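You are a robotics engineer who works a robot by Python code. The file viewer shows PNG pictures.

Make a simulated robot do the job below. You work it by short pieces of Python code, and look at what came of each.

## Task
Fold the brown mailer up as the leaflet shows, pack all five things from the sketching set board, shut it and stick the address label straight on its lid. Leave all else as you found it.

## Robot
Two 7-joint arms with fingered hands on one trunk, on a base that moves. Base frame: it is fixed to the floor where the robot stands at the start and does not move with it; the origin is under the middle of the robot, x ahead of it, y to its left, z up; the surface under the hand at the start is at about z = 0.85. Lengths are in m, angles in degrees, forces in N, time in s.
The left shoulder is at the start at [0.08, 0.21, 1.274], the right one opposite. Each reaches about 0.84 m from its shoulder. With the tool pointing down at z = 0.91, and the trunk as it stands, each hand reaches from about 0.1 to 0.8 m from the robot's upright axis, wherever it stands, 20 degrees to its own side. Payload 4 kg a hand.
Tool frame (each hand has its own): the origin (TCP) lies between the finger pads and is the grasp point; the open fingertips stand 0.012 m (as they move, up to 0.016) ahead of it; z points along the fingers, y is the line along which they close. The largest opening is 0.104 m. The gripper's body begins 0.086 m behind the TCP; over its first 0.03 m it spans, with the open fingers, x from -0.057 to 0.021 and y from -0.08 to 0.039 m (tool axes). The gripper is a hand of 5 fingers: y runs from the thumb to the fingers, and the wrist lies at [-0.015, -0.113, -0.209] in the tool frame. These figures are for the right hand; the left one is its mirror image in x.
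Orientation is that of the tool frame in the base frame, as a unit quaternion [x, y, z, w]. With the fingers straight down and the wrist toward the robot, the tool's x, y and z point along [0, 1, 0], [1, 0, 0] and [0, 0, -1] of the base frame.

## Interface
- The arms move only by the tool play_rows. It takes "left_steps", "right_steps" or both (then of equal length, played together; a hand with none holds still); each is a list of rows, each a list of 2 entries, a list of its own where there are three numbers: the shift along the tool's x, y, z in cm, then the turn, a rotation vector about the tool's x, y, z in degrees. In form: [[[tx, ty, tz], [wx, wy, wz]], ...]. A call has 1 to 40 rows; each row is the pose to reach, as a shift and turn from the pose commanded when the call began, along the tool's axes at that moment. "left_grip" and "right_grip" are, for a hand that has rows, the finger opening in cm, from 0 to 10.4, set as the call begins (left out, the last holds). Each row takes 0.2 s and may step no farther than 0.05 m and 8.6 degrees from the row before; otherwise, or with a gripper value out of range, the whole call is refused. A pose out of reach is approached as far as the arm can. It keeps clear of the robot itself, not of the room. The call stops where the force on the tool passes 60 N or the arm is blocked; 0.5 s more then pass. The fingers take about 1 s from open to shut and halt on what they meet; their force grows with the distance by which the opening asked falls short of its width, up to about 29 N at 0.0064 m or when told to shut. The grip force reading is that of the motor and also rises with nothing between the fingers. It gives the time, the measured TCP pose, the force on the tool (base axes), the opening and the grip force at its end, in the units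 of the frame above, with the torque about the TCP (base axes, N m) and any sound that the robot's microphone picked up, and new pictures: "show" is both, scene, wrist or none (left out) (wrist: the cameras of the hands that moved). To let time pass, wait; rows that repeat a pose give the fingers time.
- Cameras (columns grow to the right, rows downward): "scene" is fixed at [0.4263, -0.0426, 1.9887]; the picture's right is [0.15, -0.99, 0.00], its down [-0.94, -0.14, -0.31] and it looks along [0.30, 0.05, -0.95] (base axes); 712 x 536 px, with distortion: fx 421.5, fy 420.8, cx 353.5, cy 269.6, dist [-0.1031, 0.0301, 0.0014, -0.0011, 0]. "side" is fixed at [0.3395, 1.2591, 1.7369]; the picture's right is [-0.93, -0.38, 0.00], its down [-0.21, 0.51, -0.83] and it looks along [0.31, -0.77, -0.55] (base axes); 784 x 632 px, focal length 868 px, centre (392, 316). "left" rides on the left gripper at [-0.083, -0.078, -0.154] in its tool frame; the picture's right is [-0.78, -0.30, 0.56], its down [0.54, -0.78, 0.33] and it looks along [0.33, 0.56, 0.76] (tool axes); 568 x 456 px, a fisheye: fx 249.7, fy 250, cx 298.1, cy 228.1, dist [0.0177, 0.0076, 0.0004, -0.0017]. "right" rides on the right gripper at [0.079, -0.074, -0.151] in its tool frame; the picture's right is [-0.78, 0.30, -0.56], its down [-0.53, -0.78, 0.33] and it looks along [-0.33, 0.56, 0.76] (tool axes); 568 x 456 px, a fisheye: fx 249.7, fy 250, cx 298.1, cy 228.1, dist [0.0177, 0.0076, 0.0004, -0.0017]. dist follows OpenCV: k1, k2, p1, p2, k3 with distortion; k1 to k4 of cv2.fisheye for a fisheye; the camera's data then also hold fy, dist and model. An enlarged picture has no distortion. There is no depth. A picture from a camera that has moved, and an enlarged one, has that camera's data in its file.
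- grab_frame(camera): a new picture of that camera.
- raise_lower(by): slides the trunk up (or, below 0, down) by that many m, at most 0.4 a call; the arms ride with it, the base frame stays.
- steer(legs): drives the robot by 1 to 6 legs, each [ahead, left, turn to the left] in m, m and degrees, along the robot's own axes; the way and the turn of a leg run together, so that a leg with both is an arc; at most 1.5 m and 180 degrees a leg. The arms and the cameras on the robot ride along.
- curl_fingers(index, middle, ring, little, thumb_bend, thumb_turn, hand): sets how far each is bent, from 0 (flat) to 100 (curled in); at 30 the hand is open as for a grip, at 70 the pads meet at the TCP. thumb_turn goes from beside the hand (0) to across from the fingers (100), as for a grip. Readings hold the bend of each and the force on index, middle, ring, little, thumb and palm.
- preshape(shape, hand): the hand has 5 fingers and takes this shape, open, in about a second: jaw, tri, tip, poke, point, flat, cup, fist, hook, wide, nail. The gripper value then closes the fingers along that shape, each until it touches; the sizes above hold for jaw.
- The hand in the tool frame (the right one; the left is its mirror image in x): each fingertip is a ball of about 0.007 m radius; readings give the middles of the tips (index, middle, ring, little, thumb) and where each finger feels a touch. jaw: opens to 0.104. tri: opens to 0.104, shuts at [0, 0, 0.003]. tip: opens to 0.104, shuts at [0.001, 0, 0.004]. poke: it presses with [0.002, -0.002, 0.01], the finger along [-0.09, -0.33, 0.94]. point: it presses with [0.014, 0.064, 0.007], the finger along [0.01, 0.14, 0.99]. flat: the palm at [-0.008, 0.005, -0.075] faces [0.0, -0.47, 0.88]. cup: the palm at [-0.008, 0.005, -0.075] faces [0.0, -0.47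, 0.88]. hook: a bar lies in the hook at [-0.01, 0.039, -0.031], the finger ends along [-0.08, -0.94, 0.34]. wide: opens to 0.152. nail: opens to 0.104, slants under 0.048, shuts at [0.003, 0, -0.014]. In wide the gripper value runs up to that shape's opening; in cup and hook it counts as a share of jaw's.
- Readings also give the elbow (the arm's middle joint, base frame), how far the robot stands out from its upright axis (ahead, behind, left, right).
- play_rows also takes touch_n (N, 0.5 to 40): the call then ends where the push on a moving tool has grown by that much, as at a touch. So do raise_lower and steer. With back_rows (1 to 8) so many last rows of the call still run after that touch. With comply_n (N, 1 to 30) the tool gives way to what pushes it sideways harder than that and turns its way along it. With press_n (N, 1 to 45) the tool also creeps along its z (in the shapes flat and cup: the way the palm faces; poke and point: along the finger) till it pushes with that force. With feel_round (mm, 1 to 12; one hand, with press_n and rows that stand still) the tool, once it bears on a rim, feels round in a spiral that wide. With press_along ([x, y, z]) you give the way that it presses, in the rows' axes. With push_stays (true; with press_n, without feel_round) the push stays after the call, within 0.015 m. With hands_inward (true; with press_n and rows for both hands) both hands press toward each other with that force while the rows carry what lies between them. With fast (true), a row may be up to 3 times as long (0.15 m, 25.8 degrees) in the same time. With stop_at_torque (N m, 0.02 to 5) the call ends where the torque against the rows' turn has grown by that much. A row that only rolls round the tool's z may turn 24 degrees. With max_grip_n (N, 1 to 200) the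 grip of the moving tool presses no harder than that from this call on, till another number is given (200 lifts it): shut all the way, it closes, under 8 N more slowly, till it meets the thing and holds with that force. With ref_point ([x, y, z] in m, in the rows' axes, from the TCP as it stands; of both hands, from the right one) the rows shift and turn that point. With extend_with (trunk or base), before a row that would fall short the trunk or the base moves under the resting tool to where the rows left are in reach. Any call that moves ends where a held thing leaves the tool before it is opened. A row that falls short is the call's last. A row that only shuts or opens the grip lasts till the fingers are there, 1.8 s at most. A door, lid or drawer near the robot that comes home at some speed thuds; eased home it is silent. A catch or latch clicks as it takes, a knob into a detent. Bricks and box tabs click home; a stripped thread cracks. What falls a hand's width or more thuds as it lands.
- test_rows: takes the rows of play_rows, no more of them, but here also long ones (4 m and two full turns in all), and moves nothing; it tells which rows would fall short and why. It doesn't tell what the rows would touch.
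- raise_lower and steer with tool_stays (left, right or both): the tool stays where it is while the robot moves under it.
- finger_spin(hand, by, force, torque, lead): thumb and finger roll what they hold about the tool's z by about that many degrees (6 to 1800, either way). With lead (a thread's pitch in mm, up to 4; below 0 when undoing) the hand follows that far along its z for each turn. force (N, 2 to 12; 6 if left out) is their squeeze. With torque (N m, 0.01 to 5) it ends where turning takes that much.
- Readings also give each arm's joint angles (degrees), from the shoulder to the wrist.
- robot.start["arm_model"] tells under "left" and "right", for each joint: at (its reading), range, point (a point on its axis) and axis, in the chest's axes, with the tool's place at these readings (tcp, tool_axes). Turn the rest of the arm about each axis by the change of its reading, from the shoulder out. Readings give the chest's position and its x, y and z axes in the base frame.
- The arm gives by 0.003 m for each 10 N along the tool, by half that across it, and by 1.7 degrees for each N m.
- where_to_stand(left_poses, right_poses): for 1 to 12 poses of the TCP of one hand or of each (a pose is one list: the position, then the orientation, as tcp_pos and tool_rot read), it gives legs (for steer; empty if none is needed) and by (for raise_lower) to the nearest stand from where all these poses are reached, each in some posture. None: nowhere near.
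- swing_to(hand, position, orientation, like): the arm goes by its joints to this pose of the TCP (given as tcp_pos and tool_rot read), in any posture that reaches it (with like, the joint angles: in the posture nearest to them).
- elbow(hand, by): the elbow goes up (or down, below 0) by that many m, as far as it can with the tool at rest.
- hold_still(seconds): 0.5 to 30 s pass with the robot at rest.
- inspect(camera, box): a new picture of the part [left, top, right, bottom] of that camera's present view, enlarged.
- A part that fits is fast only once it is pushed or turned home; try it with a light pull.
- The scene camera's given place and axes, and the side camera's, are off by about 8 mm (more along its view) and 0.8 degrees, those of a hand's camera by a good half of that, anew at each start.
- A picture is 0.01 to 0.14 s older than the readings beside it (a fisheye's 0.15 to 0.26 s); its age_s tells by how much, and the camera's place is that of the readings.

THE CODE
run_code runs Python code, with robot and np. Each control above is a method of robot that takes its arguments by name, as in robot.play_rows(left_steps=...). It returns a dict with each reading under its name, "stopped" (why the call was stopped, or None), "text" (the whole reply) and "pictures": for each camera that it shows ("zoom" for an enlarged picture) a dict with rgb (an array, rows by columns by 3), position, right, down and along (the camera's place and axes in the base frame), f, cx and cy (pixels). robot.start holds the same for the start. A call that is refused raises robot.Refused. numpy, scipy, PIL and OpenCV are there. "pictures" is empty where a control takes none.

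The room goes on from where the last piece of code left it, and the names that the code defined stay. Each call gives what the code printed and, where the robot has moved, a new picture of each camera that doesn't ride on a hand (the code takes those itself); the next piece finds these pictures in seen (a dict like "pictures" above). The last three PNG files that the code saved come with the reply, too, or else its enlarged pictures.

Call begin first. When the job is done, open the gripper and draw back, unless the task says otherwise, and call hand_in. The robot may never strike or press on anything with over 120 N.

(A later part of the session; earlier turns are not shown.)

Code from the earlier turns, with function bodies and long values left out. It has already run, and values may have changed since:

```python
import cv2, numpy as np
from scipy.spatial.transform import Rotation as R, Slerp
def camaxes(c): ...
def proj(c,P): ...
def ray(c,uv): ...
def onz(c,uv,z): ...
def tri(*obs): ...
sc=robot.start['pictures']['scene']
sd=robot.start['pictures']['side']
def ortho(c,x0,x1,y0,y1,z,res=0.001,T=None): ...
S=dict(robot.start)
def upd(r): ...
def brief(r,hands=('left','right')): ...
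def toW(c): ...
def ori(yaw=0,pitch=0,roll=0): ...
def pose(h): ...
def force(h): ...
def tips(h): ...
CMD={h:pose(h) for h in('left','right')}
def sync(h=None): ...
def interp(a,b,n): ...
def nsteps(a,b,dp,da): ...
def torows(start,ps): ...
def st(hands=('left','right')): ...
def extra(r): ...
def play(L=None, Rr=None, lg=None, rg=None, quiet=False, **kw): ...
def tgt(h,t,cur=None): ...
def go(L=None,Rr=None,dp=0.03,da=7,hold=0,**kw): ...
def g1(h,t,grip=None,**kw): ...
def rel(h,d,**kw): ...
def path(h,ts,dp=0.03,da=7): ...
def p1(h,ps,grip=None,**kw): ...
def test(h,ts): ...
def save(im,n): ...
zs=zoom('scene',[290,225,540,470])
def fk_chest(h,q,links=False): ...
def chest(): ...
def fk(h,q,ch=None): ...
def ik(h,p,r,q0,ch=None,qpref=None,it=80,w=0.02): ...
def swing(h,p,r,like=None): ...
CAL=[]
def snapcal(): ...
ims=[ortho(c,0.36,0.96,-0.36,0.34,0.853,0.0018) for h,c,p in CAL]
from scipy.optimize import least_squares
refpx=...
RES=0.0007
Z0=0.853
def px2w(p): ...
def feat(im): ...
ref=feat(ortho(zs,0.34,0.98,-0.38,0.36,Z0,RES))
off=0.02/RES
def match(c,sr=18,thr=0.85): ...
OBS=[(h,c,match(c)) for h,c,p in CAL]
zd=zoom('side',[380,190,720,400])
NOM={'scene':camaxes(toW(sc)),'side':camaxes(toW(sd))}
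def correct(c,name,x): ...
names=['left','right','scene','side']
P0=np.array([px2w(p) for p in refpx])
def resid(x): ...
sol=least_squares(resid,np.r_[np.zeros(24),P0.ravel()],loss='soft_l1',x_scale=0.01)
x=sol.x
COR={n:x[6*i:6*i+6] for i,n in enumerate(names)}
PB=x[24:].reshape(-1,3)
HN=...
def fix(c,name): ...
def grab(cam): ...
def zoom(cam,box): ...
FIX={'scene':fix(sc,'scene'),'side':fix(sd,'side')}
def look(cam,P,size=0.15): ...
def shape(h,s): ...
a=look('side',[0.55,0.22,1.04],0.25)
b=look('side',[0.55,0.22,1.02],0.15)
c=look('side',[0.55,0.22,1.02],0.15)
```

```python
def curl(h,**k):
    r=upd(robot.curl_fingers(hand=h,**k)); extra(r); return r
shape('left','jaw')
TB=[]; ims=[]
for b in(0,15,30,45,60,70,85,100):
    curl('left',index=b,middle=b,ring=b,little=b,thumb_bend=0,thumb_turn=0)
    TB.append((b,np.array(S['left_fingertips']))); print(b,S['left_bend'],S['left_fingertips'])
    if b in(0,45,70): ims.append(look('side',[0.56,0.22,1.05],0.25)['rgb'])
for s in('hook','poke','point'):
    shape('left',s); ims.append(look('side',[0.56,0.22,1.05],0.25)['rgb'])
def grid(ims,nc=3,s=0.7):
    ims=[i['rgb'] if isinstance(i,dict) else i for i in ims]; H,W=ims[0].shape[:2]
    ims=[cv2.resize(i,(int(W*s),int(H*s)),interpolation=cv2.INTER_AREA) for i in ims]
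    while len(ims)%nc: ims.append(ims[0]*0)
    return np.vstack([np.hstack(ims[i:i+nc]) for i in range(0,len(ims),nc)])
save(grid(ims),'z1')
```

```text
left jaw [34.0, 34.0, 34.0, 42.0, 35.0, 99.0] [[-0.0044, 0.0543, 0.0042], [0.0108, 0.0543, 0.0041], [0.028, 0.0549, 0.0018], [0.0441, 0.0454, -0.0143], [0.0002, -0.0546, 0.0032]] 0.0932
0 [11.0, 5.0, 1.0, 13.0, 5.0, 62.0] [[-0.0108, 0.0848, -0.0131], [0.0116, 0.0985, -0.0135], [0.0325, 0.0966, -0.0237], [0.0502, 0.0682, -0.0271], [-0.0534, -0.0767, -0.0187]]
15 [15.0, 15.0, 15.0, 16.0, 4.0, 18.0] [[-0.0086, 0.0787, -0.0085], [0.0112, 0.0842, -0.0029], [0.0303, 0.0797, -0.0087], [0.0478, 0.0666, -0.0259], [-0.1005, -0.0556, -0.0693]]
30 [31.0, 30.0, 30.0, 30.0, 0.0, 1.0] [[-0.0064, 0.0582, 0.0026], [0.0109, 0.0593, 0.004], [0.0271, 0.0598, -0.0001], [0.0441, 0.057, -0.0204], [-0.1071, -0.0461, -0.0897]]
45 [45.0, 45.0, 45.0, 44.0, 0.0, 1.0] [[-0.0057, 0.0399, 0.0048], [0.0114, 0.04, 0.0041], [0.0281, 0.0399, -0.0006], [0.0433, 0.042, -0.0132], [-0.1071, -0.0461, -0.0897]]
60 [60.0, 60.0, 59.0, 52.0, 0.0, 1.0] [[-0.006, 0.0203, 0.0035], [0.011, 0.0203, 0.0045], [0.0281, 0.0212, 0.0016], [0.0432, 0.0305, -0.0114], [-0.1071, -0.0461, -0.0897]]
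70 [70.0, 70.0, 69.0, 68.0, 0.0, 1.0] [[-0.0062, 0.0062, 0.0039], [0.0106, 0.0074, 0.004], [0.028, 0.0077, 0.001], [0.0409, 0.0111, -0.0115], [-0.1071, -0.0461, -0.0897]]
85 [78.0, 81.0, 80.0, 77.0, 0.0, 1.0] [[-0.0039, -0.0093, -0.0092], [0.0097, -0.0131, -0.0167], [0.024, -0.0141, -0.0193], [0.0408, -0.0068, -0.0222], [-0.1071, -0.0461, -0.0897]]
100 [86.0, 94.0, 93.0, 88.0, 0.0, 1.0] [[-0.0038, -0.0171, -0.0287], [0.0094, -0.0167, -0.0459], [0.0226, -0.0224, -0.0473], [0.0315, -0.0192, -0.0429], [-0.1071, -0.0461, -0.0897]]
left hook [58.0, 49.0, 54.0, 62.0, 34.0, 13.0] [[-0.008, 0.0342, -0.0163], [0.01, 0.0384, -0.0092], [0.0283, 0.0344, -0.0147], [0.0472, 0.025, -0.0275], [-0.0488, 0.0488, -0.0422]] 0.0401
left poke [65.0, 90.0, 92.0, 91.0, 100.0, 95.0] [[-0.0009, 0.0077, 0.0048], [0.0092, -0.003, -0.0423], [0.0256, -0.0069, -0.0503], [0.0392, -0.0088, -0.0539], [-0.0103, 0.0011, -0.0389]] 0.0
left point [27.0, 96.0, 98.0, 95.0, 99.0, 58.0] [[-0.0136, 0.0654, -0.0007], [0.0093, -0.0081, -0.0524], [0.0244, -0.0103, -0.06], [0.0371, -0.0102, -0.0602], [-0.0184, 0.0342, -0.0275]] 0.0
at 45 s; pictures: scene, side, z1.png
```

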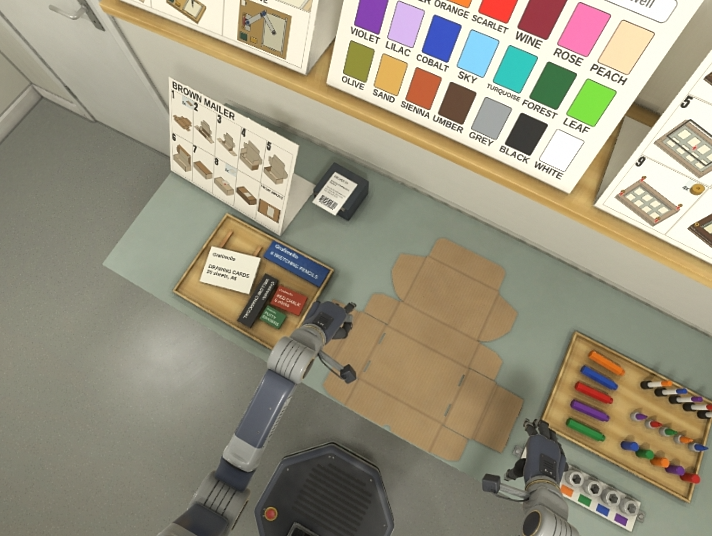

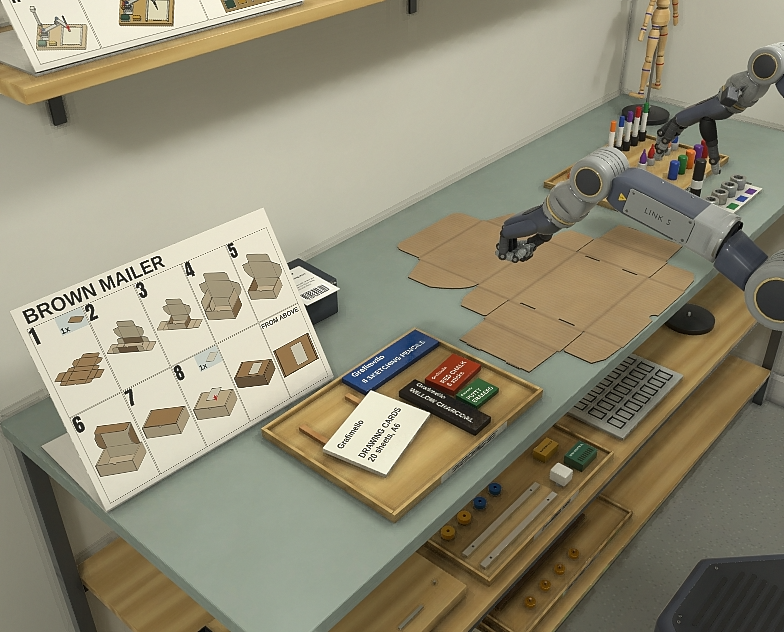

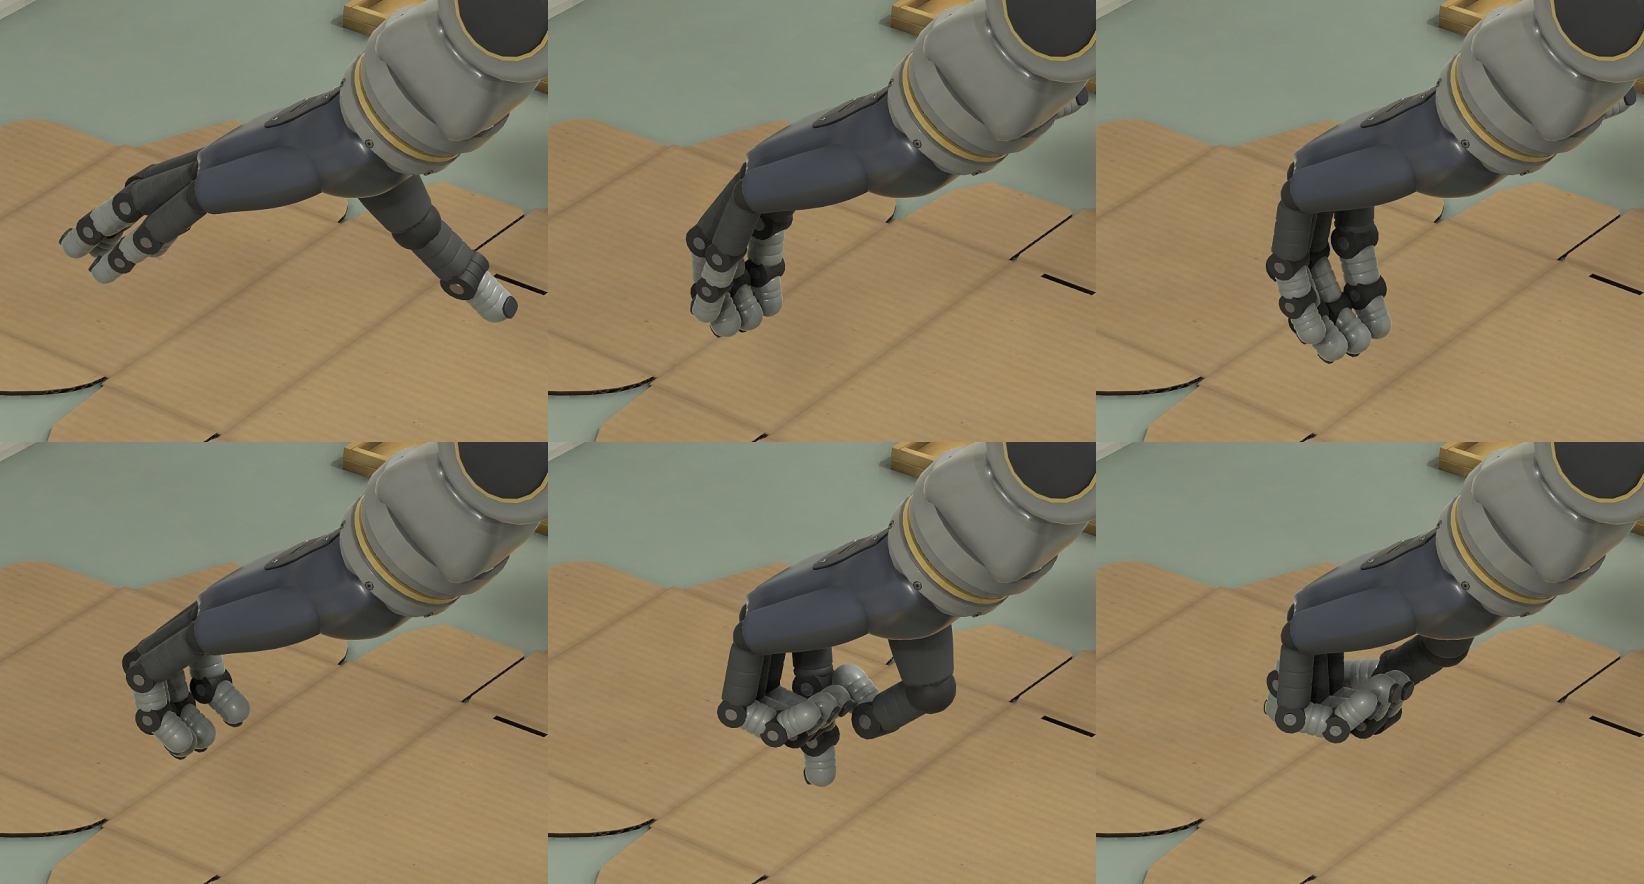

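```python
_extra=extra
def extra(r):
    known=('time_s','left_','right_','trunk travel','robot x','stands out','chest ','left joints allow','right joints allow')
    for l in r['text'].split('\n'):
        if l.strip() and not l.startswith(known): print('  >>',l)
shape('left','jaw')
go(L=([0.59,0.155,0.90],ori()),Rr=([0.59,-0.165,0.90],ori()),lg=4,rg=4,hold=3)
for h in('left','right'):
    rel(h,[0,0,-0.025],dp=0.01,quiet=True)
    rel(h,[0,0,-0.025],dp=0.002,touch_n=2.5)
    print(tips(h))
```

```text
left jaw [31.0, 34.0, 35.0, 40.0, 33.0, 96.0] [[-0.0057, 0.0568, 0.0033], [0.0111, 0.0537, 0.005], [0.0274, 0.052, 0.0017], [0.043, 0.0481, -0.0149], [-0.0018, -0.0522, 0.0045]] 0.0961
  left p [0.5901 0.1545 0.8984] ypr [ 0.  -0.1  0.2] err [ 0.1 -0.5 -1.6] F [ 1.1 -0.4  0.1] w 0.04 ff [0.1, 0.1, 0.0, 0.1, 0.1, 0.0] j [6.3, 23.3, -19.7, 58.2, -1.8, -44.2, 15.4]
  right p [ 0.5899 -0.1649  0.8994] ypr [-0.1 -0.1  0.1] err [-0.1  0.1 -0.6] F [-0.2 -0.8  0.9] w 0.0408 ff [0.1, 0.1, 0.0, 0.0, 0.0, 0.1] j [5.9, 23.0, -16.9, 58.4, -1.0, -43.9, 12.5]
  >> stopped in row 7 (left hand): the force on the tool changed by as much as was asked; the commanded pose now lies on the row's line, as far along as the tool got
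  STOPPED stopped in row 7 (left hand): the force on the tool changed by as much as was asked; the commanded pose now lies on the row's line, as far along as the tool got
  left p [0.5902 0.1551 0.8654] ypr [ 0.  -0.   0.2] err [0. 0. 0.] F [-0.1 -0.3  1.1] w 0.04 ff [0.0, 0.0, 0.0, 0.0, 0.2, 0.0] j [5.1, 24.4, -19.6, 50.1, -2.6, -37.3, 17.0]
[[0.6176 0.1493 0.8618]
 [0.6177 0.1662 0.861 ]
 [0.6186 0.1834 0.8654]
 [0.6199 0.1979 0.8775]
 [0.5614 0.1552 0.8626]]
  >> stopped in row 7 (right hand): the force on the tool changed by as much as was asked; the commanded pose now lies on the row's line, as far along as the tool got
  STOPPED stopped in row 7 (right hand): the force on the tool changed by as much as was asked; the commanded pose now lies on the row's line, as far along as the tool got
  right p [ 0.5883 -0.1646  0.8636] ypr [-0.1 -0.1  0.1] err [0. 0. 0.] F [ 0.6 -0.4 -0.1] w 0.0411 ff [0.4, 0.0, 0.1, 0.0, 0.0, 0.1] j [4.9, 24.0, -16.8, 50.3, -1.6, -36.9, 13.8]
[[ 0.6156 -0.1584  0.859 ]
 [ 0.6154 -0.1753  0.8594]
 [ 0.616  -0.1918  0.8636]
 [ 0.6174 -0.2075  0.8752]
 [ 0.5603 -0.1647  0.86  ]]
at 54 s; pictures: scene, side
```

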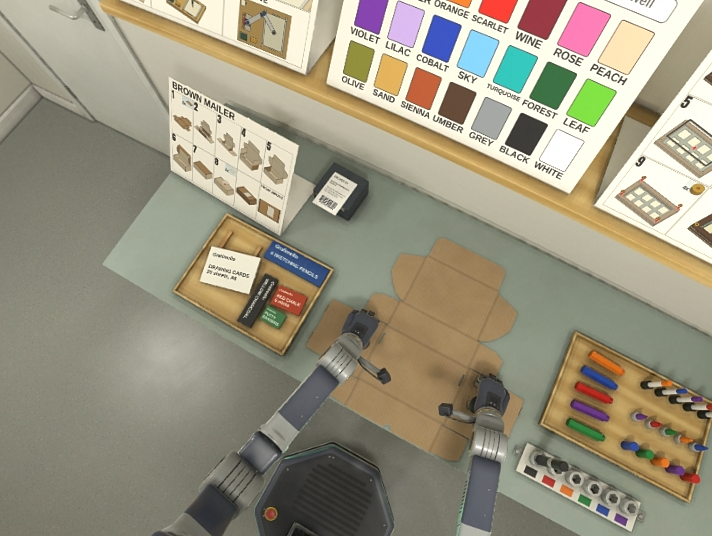

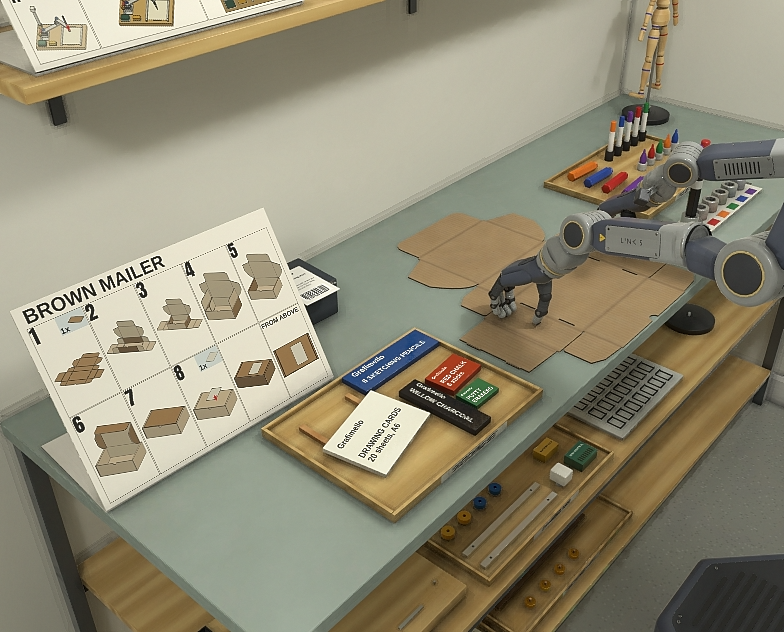

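```python
def both(dl,dr=None,**kw):
    dr=dl if dr is None else dr
    return go(L=CMD['left'][0]+np.array(dl,float),Rr=CMD['right'][0]+np.array(dr,float),**kw)
both([0,0,-0.002],dp=0.001,hold=3)
both([-0.045,0,0],dp=0.005,hold=3)
def top(x0=0.3,x1=0.98,y0=-0.4,y1=0.4,z=0.853,res=0.0008,cam='scene',gridl=True):
    c=FIX[cam] if cam in FIX else grab(cam)
    if cam in FIX:
        uv=proj(c,np.array([[x,y,z] for x in(x0,x1) for y in(y0,y1)])); H,W=c['rgb'].shape[:2]
        a=np.clip(uv.min(0),0,[W,H]); b=np.clip(uv.max(0),0,[W,H]); c=zoom(cam,[a[0],a[1],b[0],b[1]])
    im=ortho(c,x0,x1,y0,y1,z,res).copy()
    if gridl:
        for x in np.arange(np.ceil(x0/0.05)*0.05,x1,0.05):
            v=int(round((x1-x)/res)); cv2.line(im,(0,v),(14,v),(255,255,0),1); cv2.putText(im,'%.2f'%x,(16,v+4),0,0.4,(255,255,0),1)
            for y in np.arange(np.ceil(y0/0.05)*0.05,y1,0.05): cv2.circle(im,(int(round((y1-y)/res)),v),1,(255,255,0),-1)
        for y in np.arange(np.ceil(y0/0.05)*0.05,y1,0.05):
            u=int(round((y1-y)/res)); cv2.line(im,(u,0),(u,14),(255,255,0),1); cv2.putText(im,'%.2f'%y,(u-16,26),0,0.4,(255,255,0),1)
    return im
save(top(),'z1')
```

```text
left p [0.5899 0.1548 0.8653] ypr [0.  0.  0.3] err [-0.2 -0.3  1.9] F [-0.3  0.2  3.4] w 0.0402 ff [0.7, 0.0, 0.0, 0.0, 2.3, 0.0] j [5.0, 24.6, -19.5, 49.6, -2.5, -37.1, 17.1]
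  right p [ 0.5883 -0.1645  0.864 ] ypr [-0.3  0.2  0. ] err [-0.   0.1  2.4] F [-1.   0.4  4.3] w 0.0376 ff [1.4, 0.0, 0.0, 0.1, 3.5, 0.0] j [4.8, 24.2, -16.8, 49.9, -1.6, -36.7, 13.8]
  left p [0.545  0.156  0.8652] ypr [-0.1  0.1  0.2] err [-0.2  0.9  1.8] F [ 2.3 -0.5  3. ] w 0.0413 ff [2.7, 0.0, 0.1, 0.1, 0.3, 0.0] j [7.2, 15.0, -19.2, 61.4, -5.1, -39.3, 16.0]
  right p [ 0.5449 -0.1656  0.8651] ypr [-0.3  0.2  0. ] err [ 1.6 -1.   3.5] F [0.2 0.8 4. ] w 0.0409 ff [0.0, 1.5, 0.0, 0.0, 2.0, 0.0] j [6.8, 14.7, -16.4, 61.5, -3.6, -39.0, 12.8]
at 58 s; pictures: scene, side, z1.png
```

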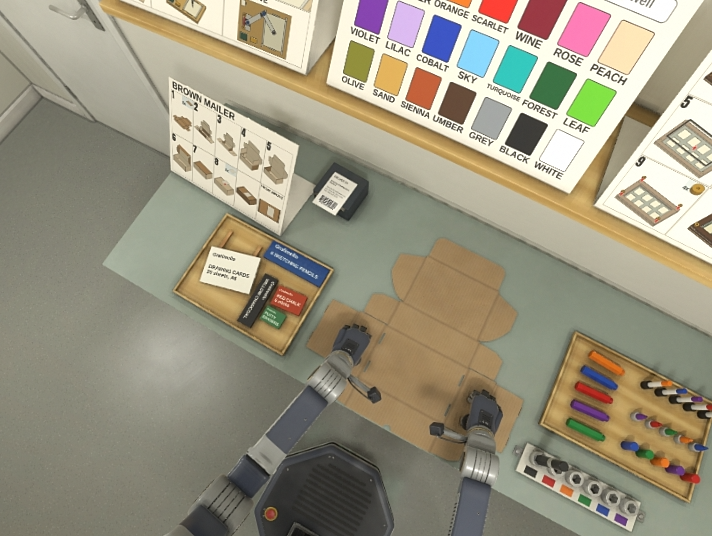

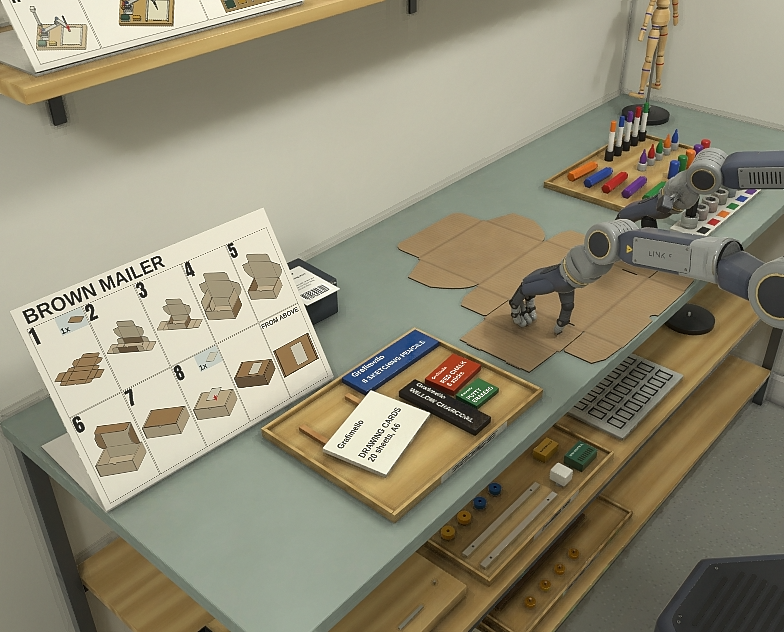

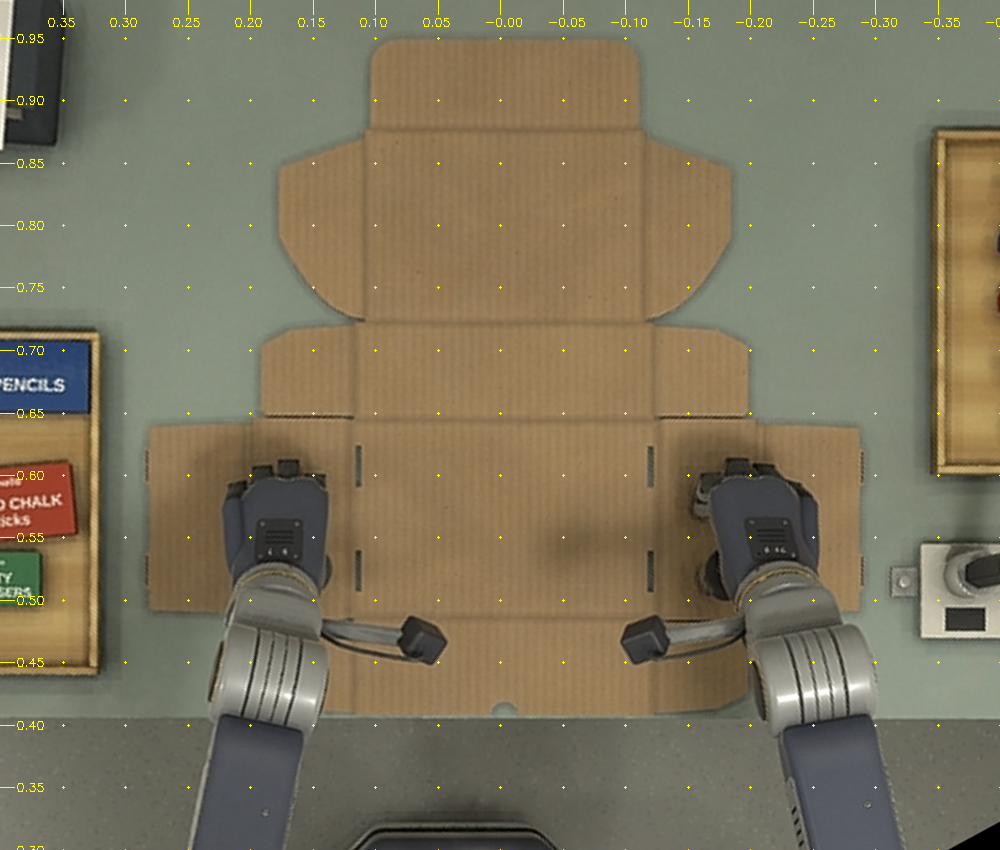

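```python
both([0,0,0.05],dp=0.02,quiet=True)
shape('left','flat'); shape('right','flat')
go(L=([0.50,0.155,0.90],ori()),Rr=([0.50,-0.165,0.90],ori()),hold=4)
for h in('left','right'): print(tips(h))
a=look('side',[0.55,0.155,0.92],0.3); save(a,'z1')
```

```text
left flat [3.0, 2.0, 3.0, 8.0, 33.0, 19.0] [[-0.0113, 0.0937, -0.0218], [0.0106, 0.1048, -0.0167], [0.0323, 0.0945, -0.0187], [0.0543, 0.0719, -0.0324], [-0.0446, 0.0533, -0.0459]] 0.0955
right flat [2.0, 6.0, 3.0, 7.0, 33.0, 18.0] [[0.0127, 0.0939, -0.0239], [-0.0114, 0.0977, -0.0119], [-0.0313, 0.0948, -0.0202], [-0.0536, 0.0727, -0.0319], [0.0446, 0.0536, -0.0462]] 0.0959
  left p [0.4978 0.1539 0.899 ] ypr [ 0.  -0.1  0.2] err [-2.2 -1.1 -1. ] F [0.3 0.  0. ] w 0.0955 ff [0.0, 0.0, 0.0, 0.0, 0.0, 0.0] j [9.0, 5.3, -18.4, 78.6, -6.1, -47.2, 12.6]
  right p [ 0.5018 -0.1655  0.901 ] ypr [-0.1 -0.   0. ] err [ 1.8 -0.5  1. ] F [ 0.1  1.1 -0.4] w 0.0 ff [0.1, 0.1, 0.1, 0.1, 0.0, 0.0] j [8.2, 5.4, -15.7, 78.6, -4.6, -47.1, 10.0]
[[0.594  0.1423 0.9242]
 [0.604  0.1643 0.918 ]
 [0.5953 0.1865 0.923 ]
 [0.5727 0.2079 0.9354]
 [0.5531 0.1121 0.9459]]
[[ 0.5974 -0.1536  0.9258]
 [ 0.6077 -0.1768  0.9194]
 [ 0.5986 -0.1988  0.9247]
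 [ 0.5778 -0.2205  0.9377]
 [ 0.5577 -0.1254  0.9481]]
at 63 s; pictures: scene, side, z1.png
```

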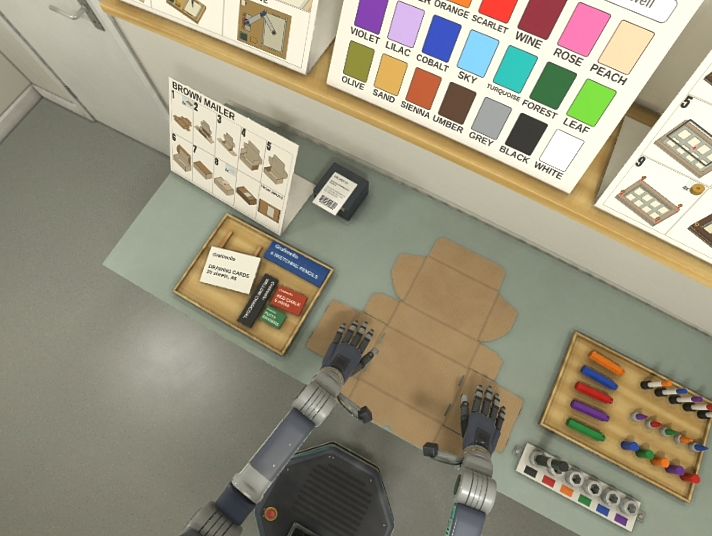

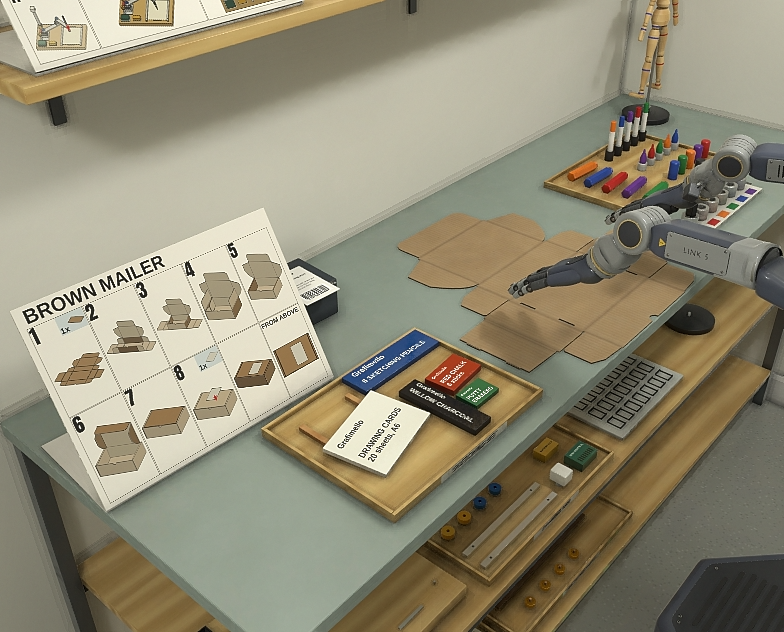

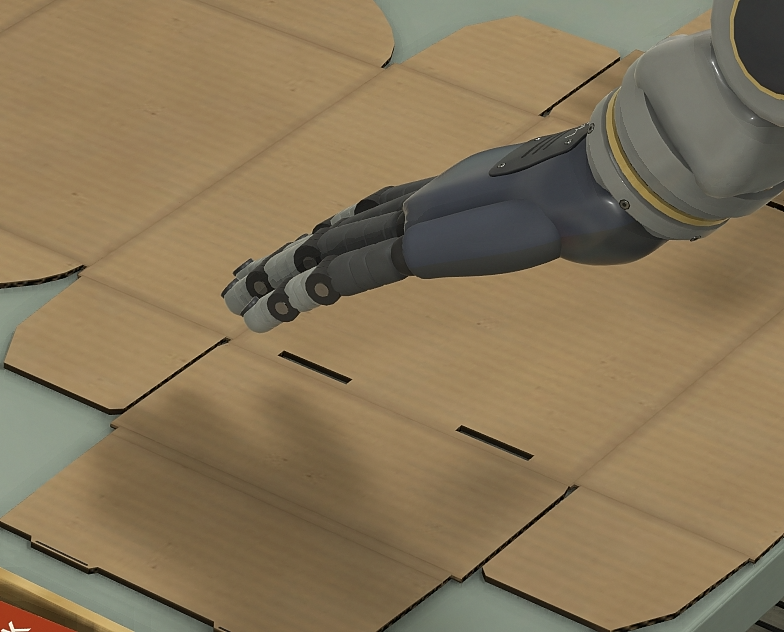

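```python
for h in('left','right'):
    dz=tips(h)[:,2].min()-0.860
    rel(h,[0,0,-(dz-0.008)],dp=0.015,quiet=True)
    rel(h,[0,0,-0.02],dp=0.002,touch_n=2.5)
    print(tips(h)[1])
both([0,0,-0.003],dp=0.001,hold=3)
both([-0.02,0,0],dp=0.004,hold=3)
save(top(),'z1')
```

```text
>> stopped in row 9 (left hand): the force on the tool changed by as much as was asked; the commanded pose now lies on the row's line, as far along as the tool got
  STOPPED stopped in row 9 (left hand): the force on the tool changed by as much as was asked; the commanded pose now lies on the row's line, as far along as the tool got
  left p [0.5005 0.1558 0.8376] ypr [0.2 0.5 0.2] err [0. 0. 0.] F [-1.  -0.1  1.3] w 0.0955 ff [0.0, 0.6, 0.0, 0.0, 0.0, 0.0] j [7.9, 6.8, -18.3, 64.9, -8.6, -34.7, 16.5]
[0.6068 0.1663 0.8579]
  >> stopped in row 9 (right hand): the force on the tool changed by as much as was asked; the commanded pose now lies on the row's line, as far along as the tool got
  STOPPED stopped in row 9 (right hand): the force on the tool changed by as much as was asked; the commanded pose now lies on the row's line, as far along as the tool got
  right p [ 0.5015 -0.1661  0.8367] ypr [-0.4  0.6  0. ] err [0. 0. 0.] F [0.5 0.5 1.9] w 0.0 ff [0.0, 2.3, 0.0, 0.0, 0.0, 0.0] j [7.3, 7.2, -15.6, 64.2, -6.4, -34.1, 13.2]
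[ 0.6081 -0.1764  0.8578]
  left p [0.4989 0.1558 0.8372] ypr [0.2 0.8 0.1] err [-1.6 -0.   2.6] F [0.3 0.1 2.1] w 0.0955 ff [0.0, 2.6, 0.0, 0.0, 0.1, 0.0] j [8.0, 6.7, -18.2, 64.6, -8.7, -33.9, 16.7]
  right p [ 0.5016 -0.1639  0.8355] ypr [-0.1  0.9 -0.1] err [0.1 2.2 1.8] F [0.5 0.5 4.9] w 0.0 ff [0.0, 4.5, 0.0, 0.0, 0.1, 0.0] j [7.1, 7.1, -15.6, 63.8, -7.0, -33.2, 13.7]
  left p [0.4789 0.1543 0.8357] ypr [0.  0.6 0. ] err [-1.7 -1.5  1.1] F [ 0.8 -0.2  0.9] w 0.0955 ff [0.0, 1.2, 0.0, 0.1, 0.0, 0.0] j [8.5, 2.8, -17.8, 68.4, -9.4, -34.1, 15.8]
  right p [ 0.4844 -0.1644  0.8365] ypr [-0.1  1.1 -0.1] err [2.9 1.6 2.8] F [ 0.7 -0.1  5.7] w 0.0 ff [0.0, 4.6, 0.1, 0.0, 0.0, 0.0] j [7.7, 3.4, -15.3, 67.7, -7.3, -33.3, 12.5]
at 74 s; pictures: scene, side, z1.png
```

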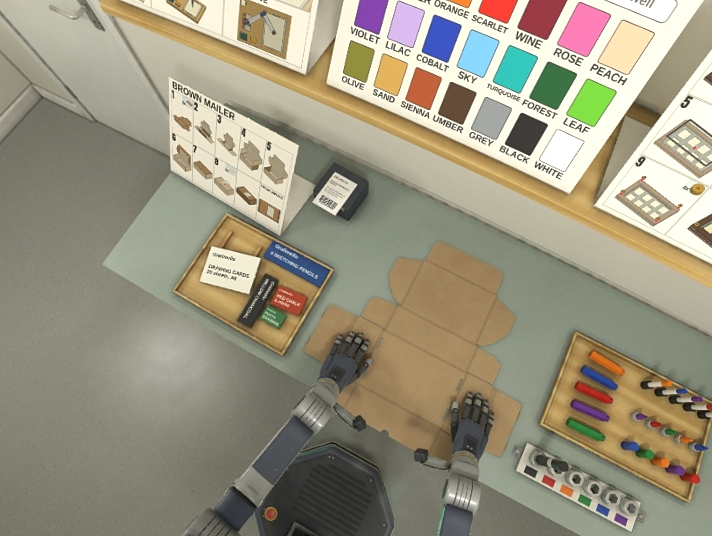

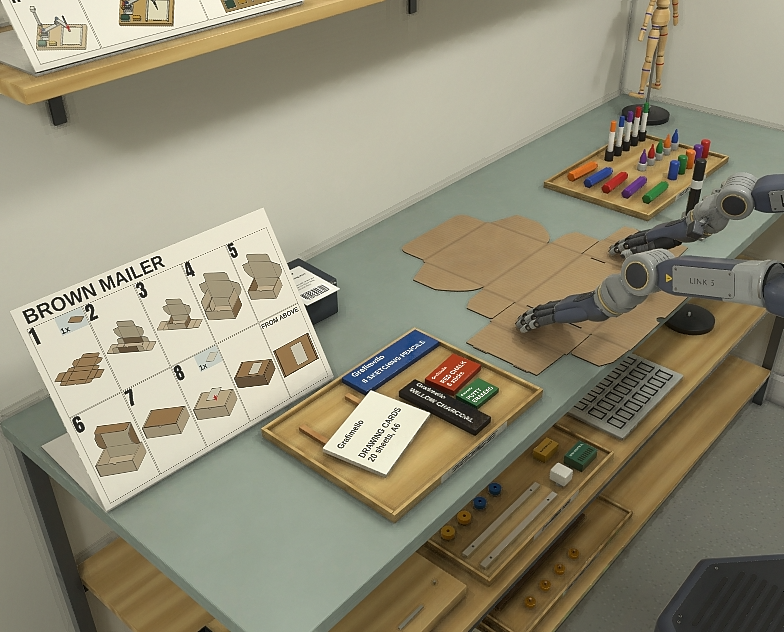

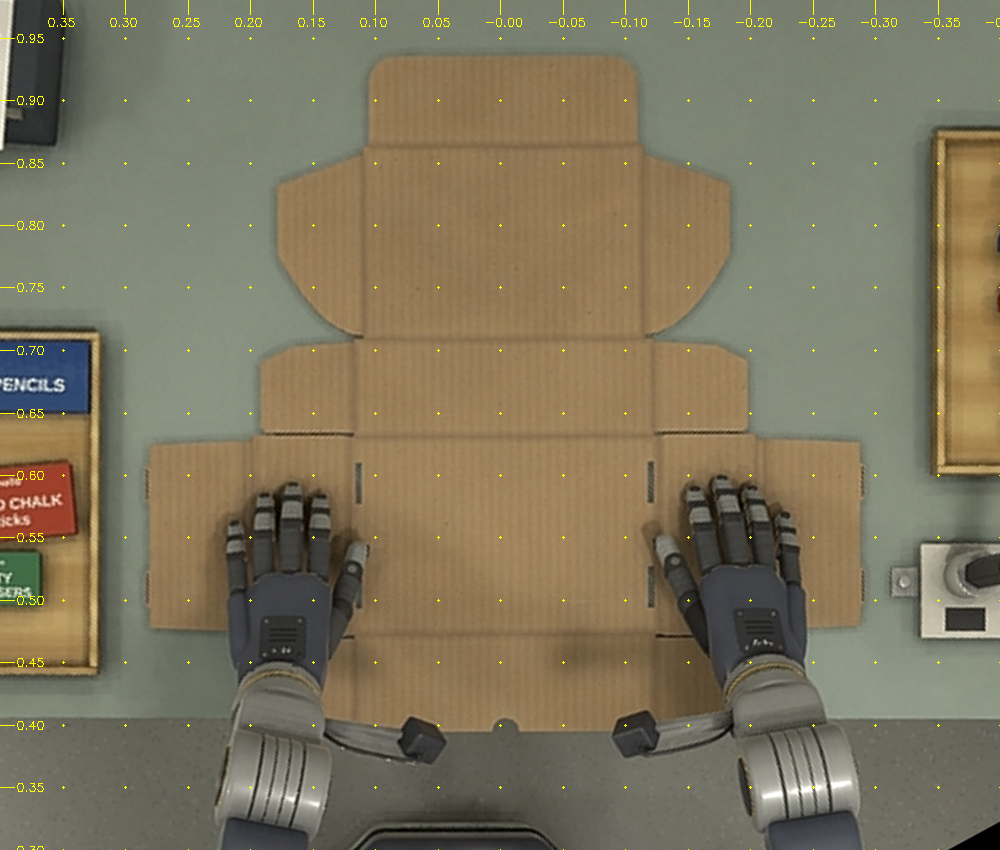

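```python
rel('left',[0,0,-0.002],dp=0.001,quiet=True)
both([-0.07,0,0],dp=0.006,hold=3)
both([0,0,0.06],dp=0.015)
save(top(x0=0.25,x1=0.93),'z1')
save(look('side',[0.42,0.05,0.85],0.4),'z2')
```

```text
left p [0.4118 0.1542 0.8363] ypr [0.  1.5 0.1] err [ 1.3 -1.7  3.7] F [ 1.1 -0.2  4.1] w 0.0955 ff [0.1, 4.1, 0.0, 0.0, 0.0, 0.1] j [9.6, -10.4, -15.5, 78.9, -11.6, -31.0, 12.8]
  right p [ 0.4132 -0.1654  0.8375] ypr [-0.1  1.3 -0.1] err [1.7 0.7 3.8] F [-0.2  0.3  6.6] w 0.0 ff [0.0, 6.2, 0.0, 0.1, 0.0, 0.0] j [8.7, -10.1, -13.3, 79.0, -9.0, -31.1, 9.6]
  left p [0.4097 0.1564 0.8948] ypr [0.2 0.3 0.2] err [-0.8  0.6  2.2] F [ 0.   0.2 -0.1] w 0.0955 ff [0.1, 0.0, 0.0, 0.1, 0.0, 0.0] j [8.8, -12.7, -14.8, 92.3, -9.1, -43.1, 9.4]
  right p [ 0.4123 -0.1651  0.8939] ypr [-0.4 -0.   0. ] err [0.8 1.  0.2] F [-0.1  0.1 -0.1] w 0.0 ff [0.0, 0.0, 0.0, 0.0, 0.1, 0.1] j [8.1, -11.8, -12.8, 91.8, -7.0, -43.4, 7.2]
at 79 s; pictures: scene, side, z1.png, z2.png
```

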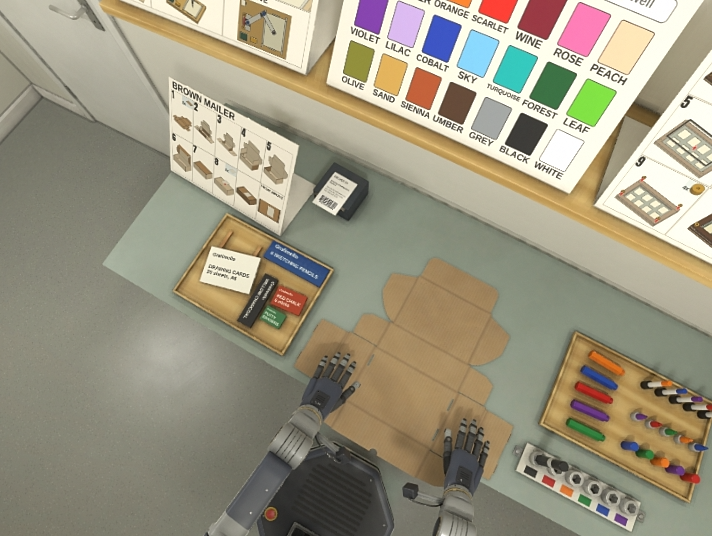

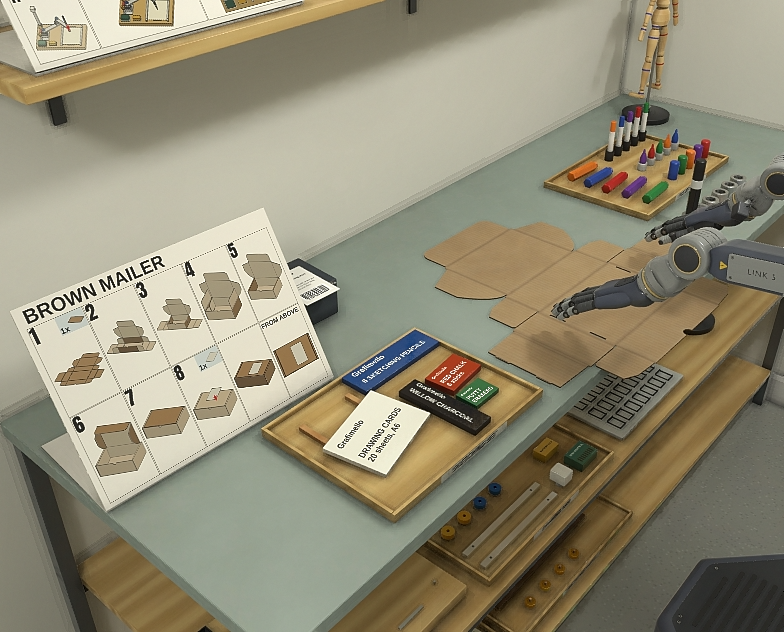

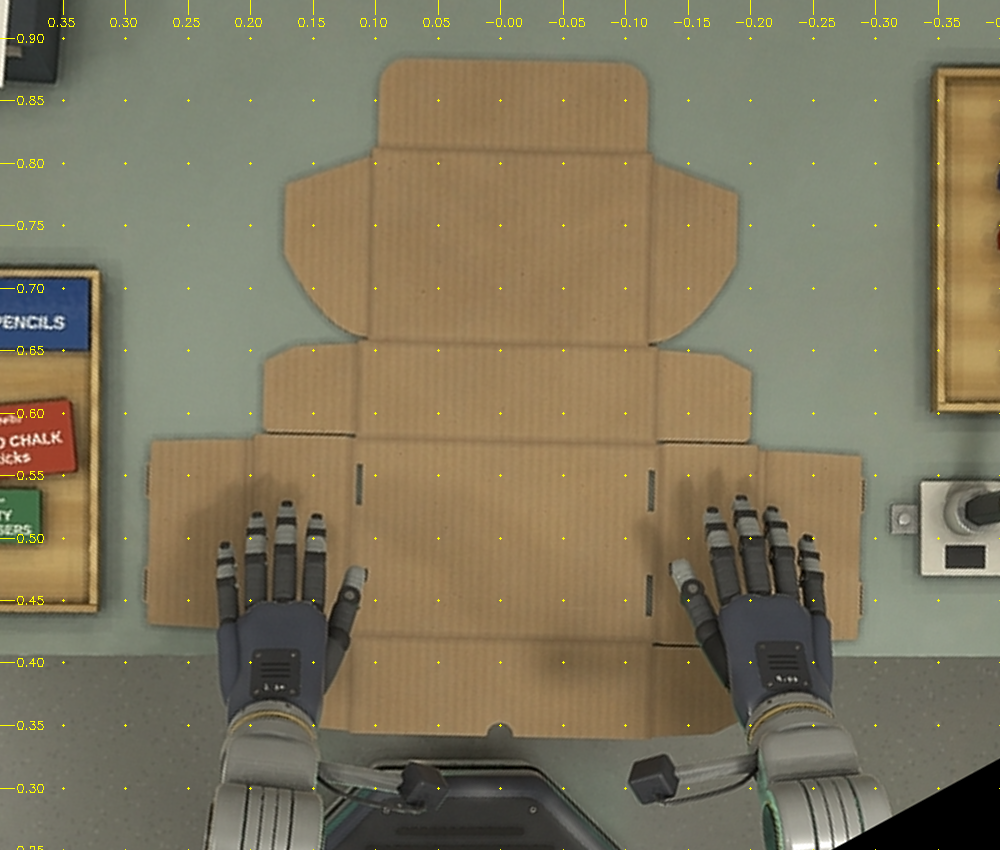

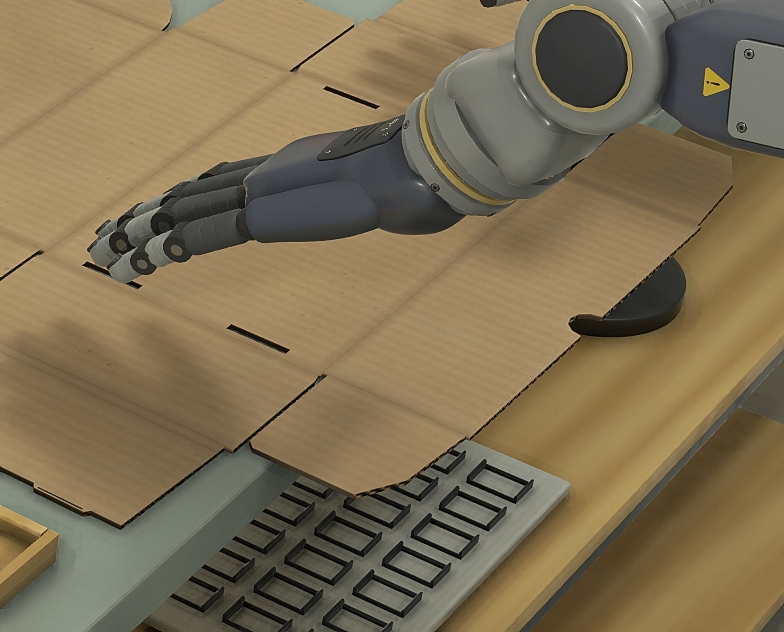

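```python
def Th(p,a,deg):
    T=np.eye(4); M=cv2.Rodrigues(np.array(a,float)*np.radians(deg))[0]; T[:3,:3]=M; T[:3,3]=np.array(p)-M@np.array(p); return T
BX,BY=0.080,0.1225; HW=0.079; EY=0.1205; LY=0.1125; LX=BX+HW; TX=LX+0.154
SW=BY+0.080; SP=SW+0.0075; SI=0.2845
def panels(A):
    g=lambda k:A.get(k,0); out={}
    def add(n,T,pts): out[n]=(T,np.array([[x,y,0.] for x,y in pts]))
    I=np.eye(4); add('base',I,[(-BX,-BY),(-BX,BY),(BX,BY),(BX,-BY)])
    Tf=Th([-BX,0,0],[0,1,0],g('f')); Tb=Th([BX,0,0],[0,-1,0],g('b'))
    add('f',Tf,[(-BX,-EY),(-BX-0.077,-EY),(-BX-0.077,EY),(-BX,EY)]); add('b',Tb,[(BX,-EY),(LX,-EY),(LX,EY),(BX,EY)])
    Tl=Tb@Th([LX,0,0],[0,-1,0],g('l')); add('l',Tl,[(LX,-LY),(TX,-LY),(TX,LY),(LX,LY)])
    add('t',Tl@Th([TX,0,0],[0,-1,0],g('t')),[(TX,-0.108),(TX+0.055,-0.108),(TX+0.068,-0.102),(TX+0.073,-0.09),(TX+0.073,0.09),(TX+0.068,0.102),(TX+0.055,0.108),(TX,0.108)])
    for s,n in((1,'L'),(-1,'R')):
        for sx,T,k in((-1,Tf,'f'),(1,Tb,'b')):
            add('e'+k+n,T@Th([0,s*EY,0],[s,0,0],g('e'+k+n)),[(sx*(BX+0.003),s*EY),(sx*(BX+0.003),s*0.195),(sx*(BX+0.060),s*0.195),(sx*(BX+0.072),s*0.170),(sx*(BX+0.076),s*EY)])
        T=Th([0,s*BY,0],[s,0,0],g('s'+n)); add('s'+n,T,[(-BX,s*BY),(-BX,s*SW),(BX,s*SW),(BX,s*BY)])
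        T=T@Th([0,s*SW,0],[s,0,0],g('p'+n)); add('p'+n,T,[(-0.077,s*SW),(-0.077,s*SP),(0.077,s*SP),(0.077,s*SW)])
        T=T@Th([0,s*SP,0],[s,0,0],g('i'+n)); add('i'+n,T,[(-0.076,s*SP),(-0.074,s*SI),(0.074,s*SI),(0.076,s*SP)])
        add('d'+n,Tl@Th([0,s*LY,0],[s,0,0],g('d'+n)),[(LX+0.003,s*LY),(LX+0.012,s*0.135),(LX+0.035,s*0.160),(LX+0.069,s*0.181),(LX+0.126,s*0.181),(TX-0.005,s*LY)])
    return out
BOX=dict(x=0.565,y=-0.0037,yaw=0.0,z=0.852); ANG={}
def b2w(P,B=None):
    B=B or BOX; return R.from_euler('z',B['yaw'],degrees=True).apply(np.array(P,float))+np.array([B['x'],B['y'],B['z']])
def w2b(P,B=None):
    B=B or BOX; return R.from_euler('z',-B['yaw'],degrees=True).apply(np.array(P,float)-np.array([B['x'],B['y'],B['z']]))
def ppt(n,xy,A=None,off=0):
    T=panels(A if A is not None else ANG)[n][0]; return b2w(T[:3,:3]@np.array([xy[0],xy[1],off])+T[:3,3])
def overlay(c,A=None,only=None,col=(255,0,0),im=None):
    im=(c['rgb'] if im is None else im).copy()
    for n,(T,P) in panels(A if A is not None else ANG).items():
        if only and n not in only: continue
        W=b2w(P@T[:3,:3].T+T[:3,3]); W=np.vstack([W,W[:1]]); W=np.vstack([np.linspace(W[i],W[i+1],8) for i in range(len(W)-1)])
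        if ((W-c['position'])@c['along']).min()<0.01 and c.get('dist') is None: continue
        cv2.polylines(im,[np.round(proj(c,W)*8).astype(np.int32)],False,col,1,cv2.LINE_AA,3)
    return im
zsc=correct(zs,'scene',COR['scene']); zdc=correct(zd,'side',COR['side'])
save(overlay(zsc),'z1'); save(overlay(zdc),'z2')
BOX.update(x=0.4975,y=-0.004,yaw=-1.3)
save(overlay(look('scene',[0.6,0,0.85],0.8)),'z3')
```

```text
at 79 s; pictures: z1.png, z2.png, z3.png
```

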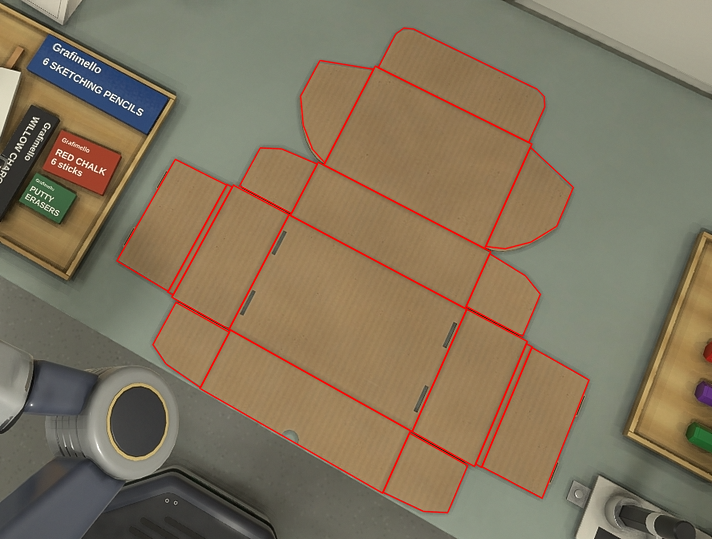

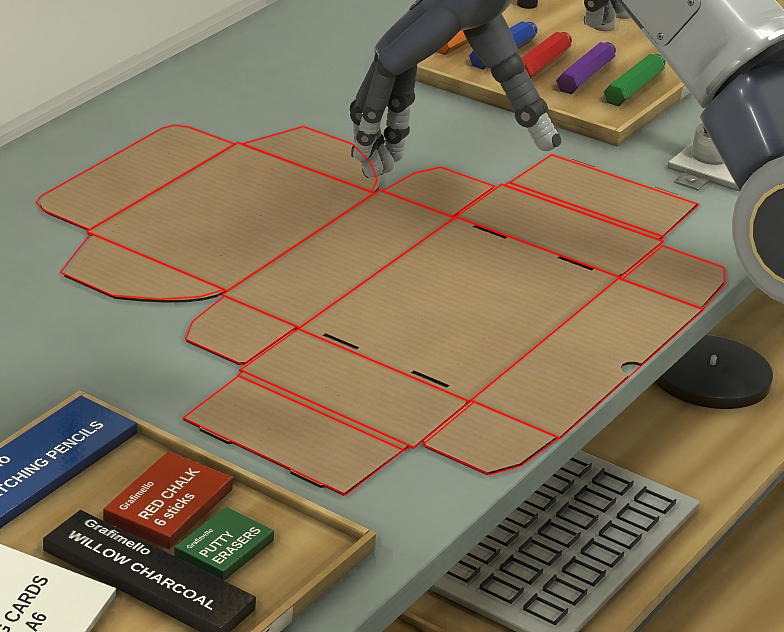

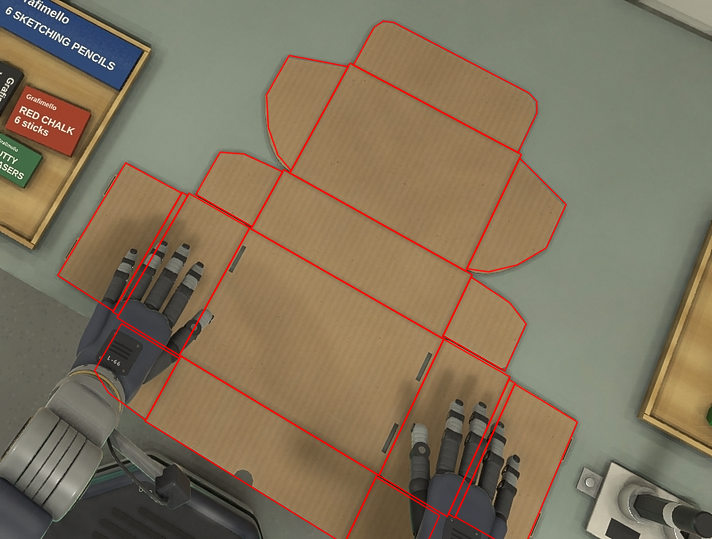

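```python
FN={'index':0,'middle':1,'ring':2,'little':3,'thumb':4}
def at(h,P,r,f='middle'):
    t=np.array(S[h+'_fingertips'][FN[f]],float) if isinstance(f,str) else np.array(f,float)
    return (np.array(P,float)-r.apply(t), r)
def down(h,z=0.860,F=2.5,more=0.003):
    dz=tips(h)[:,2].min()-z
    if dz>0.009: rel(h,[0,0,-(dz-0.006)],dp=0.012,quiet=True)
    rel(h,[0,0,-0.02],dp=0.002,touch_n=F,quiet=True)
    if more: rel(h,[0,0,-more],dp=0.001,hold=2,quiet=True)
    st((h,)); print(tips(h))
rel('left',[0,0,0.04],quiet=True)
curl('left',index=12,middle=3,ring=10,little=15)
print(S['left_fingertips'])
rL=ori(-80,-5)
g1('left',at('left',[0.535,0.07,0.92],rL))
print(tips('left'))
rR=ori(30,0)
g1('right',at('right',[0.31,-0.04,0.91],rR))
print(tips('right'))
```

```text
[[-0.0105, 0.0833, -0.0108], [0.011, 0.1019, -0.0171], [0.032, 0.0872, -0.013], [0.051, 0.067, -0.0274], [-0.0416, 0.0551, -0.0472]]
  left p [0.505  0.1682 0.9134] ypr [-79.7  -5.   -0.3] err [-1.3 -1.4  1.6] F [-0.9  0.5  0.4] w 0.0394 ff [0.0, 0.0, 0.0, 0.0, 0.0, 0.0] j [11.7, 28.3, -7.4, 54.6, 35.8, -81.4, -89.9]
[[0.5116 0.0839 0.9177]
 [0.5342 0.0688 0.9214]
 [0.5522 0.0873 0.9185]
 [0.5676 0.1092 0.9346]
 [0.4748 0.1027 0.9558]]
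  right p [ 0.2131 -0.0834  0.8926] ypr [30.  -0.3  0.2] err [ 0.2 -0.6  2.3] F [0.5 1.1 0. ] w 0.0 ff [0.0, 0.0, 0.0, 0.1, 0.0, 0.0] j [-10.1, -43.2, -10.9, 105.8, 2.8, -27.3, -16.4]
[[ 0.2899 -0.0252  0.9169]
 [ 0.3103 -0.0407  0.9117]
 [ 0.3136 -0.0637  0.9157]
 [ 0.3066 -0.0929  0.9287]
 [ 0.2416 -0.0206  0.9395]]
at 87 s; pictures: scene, side
```

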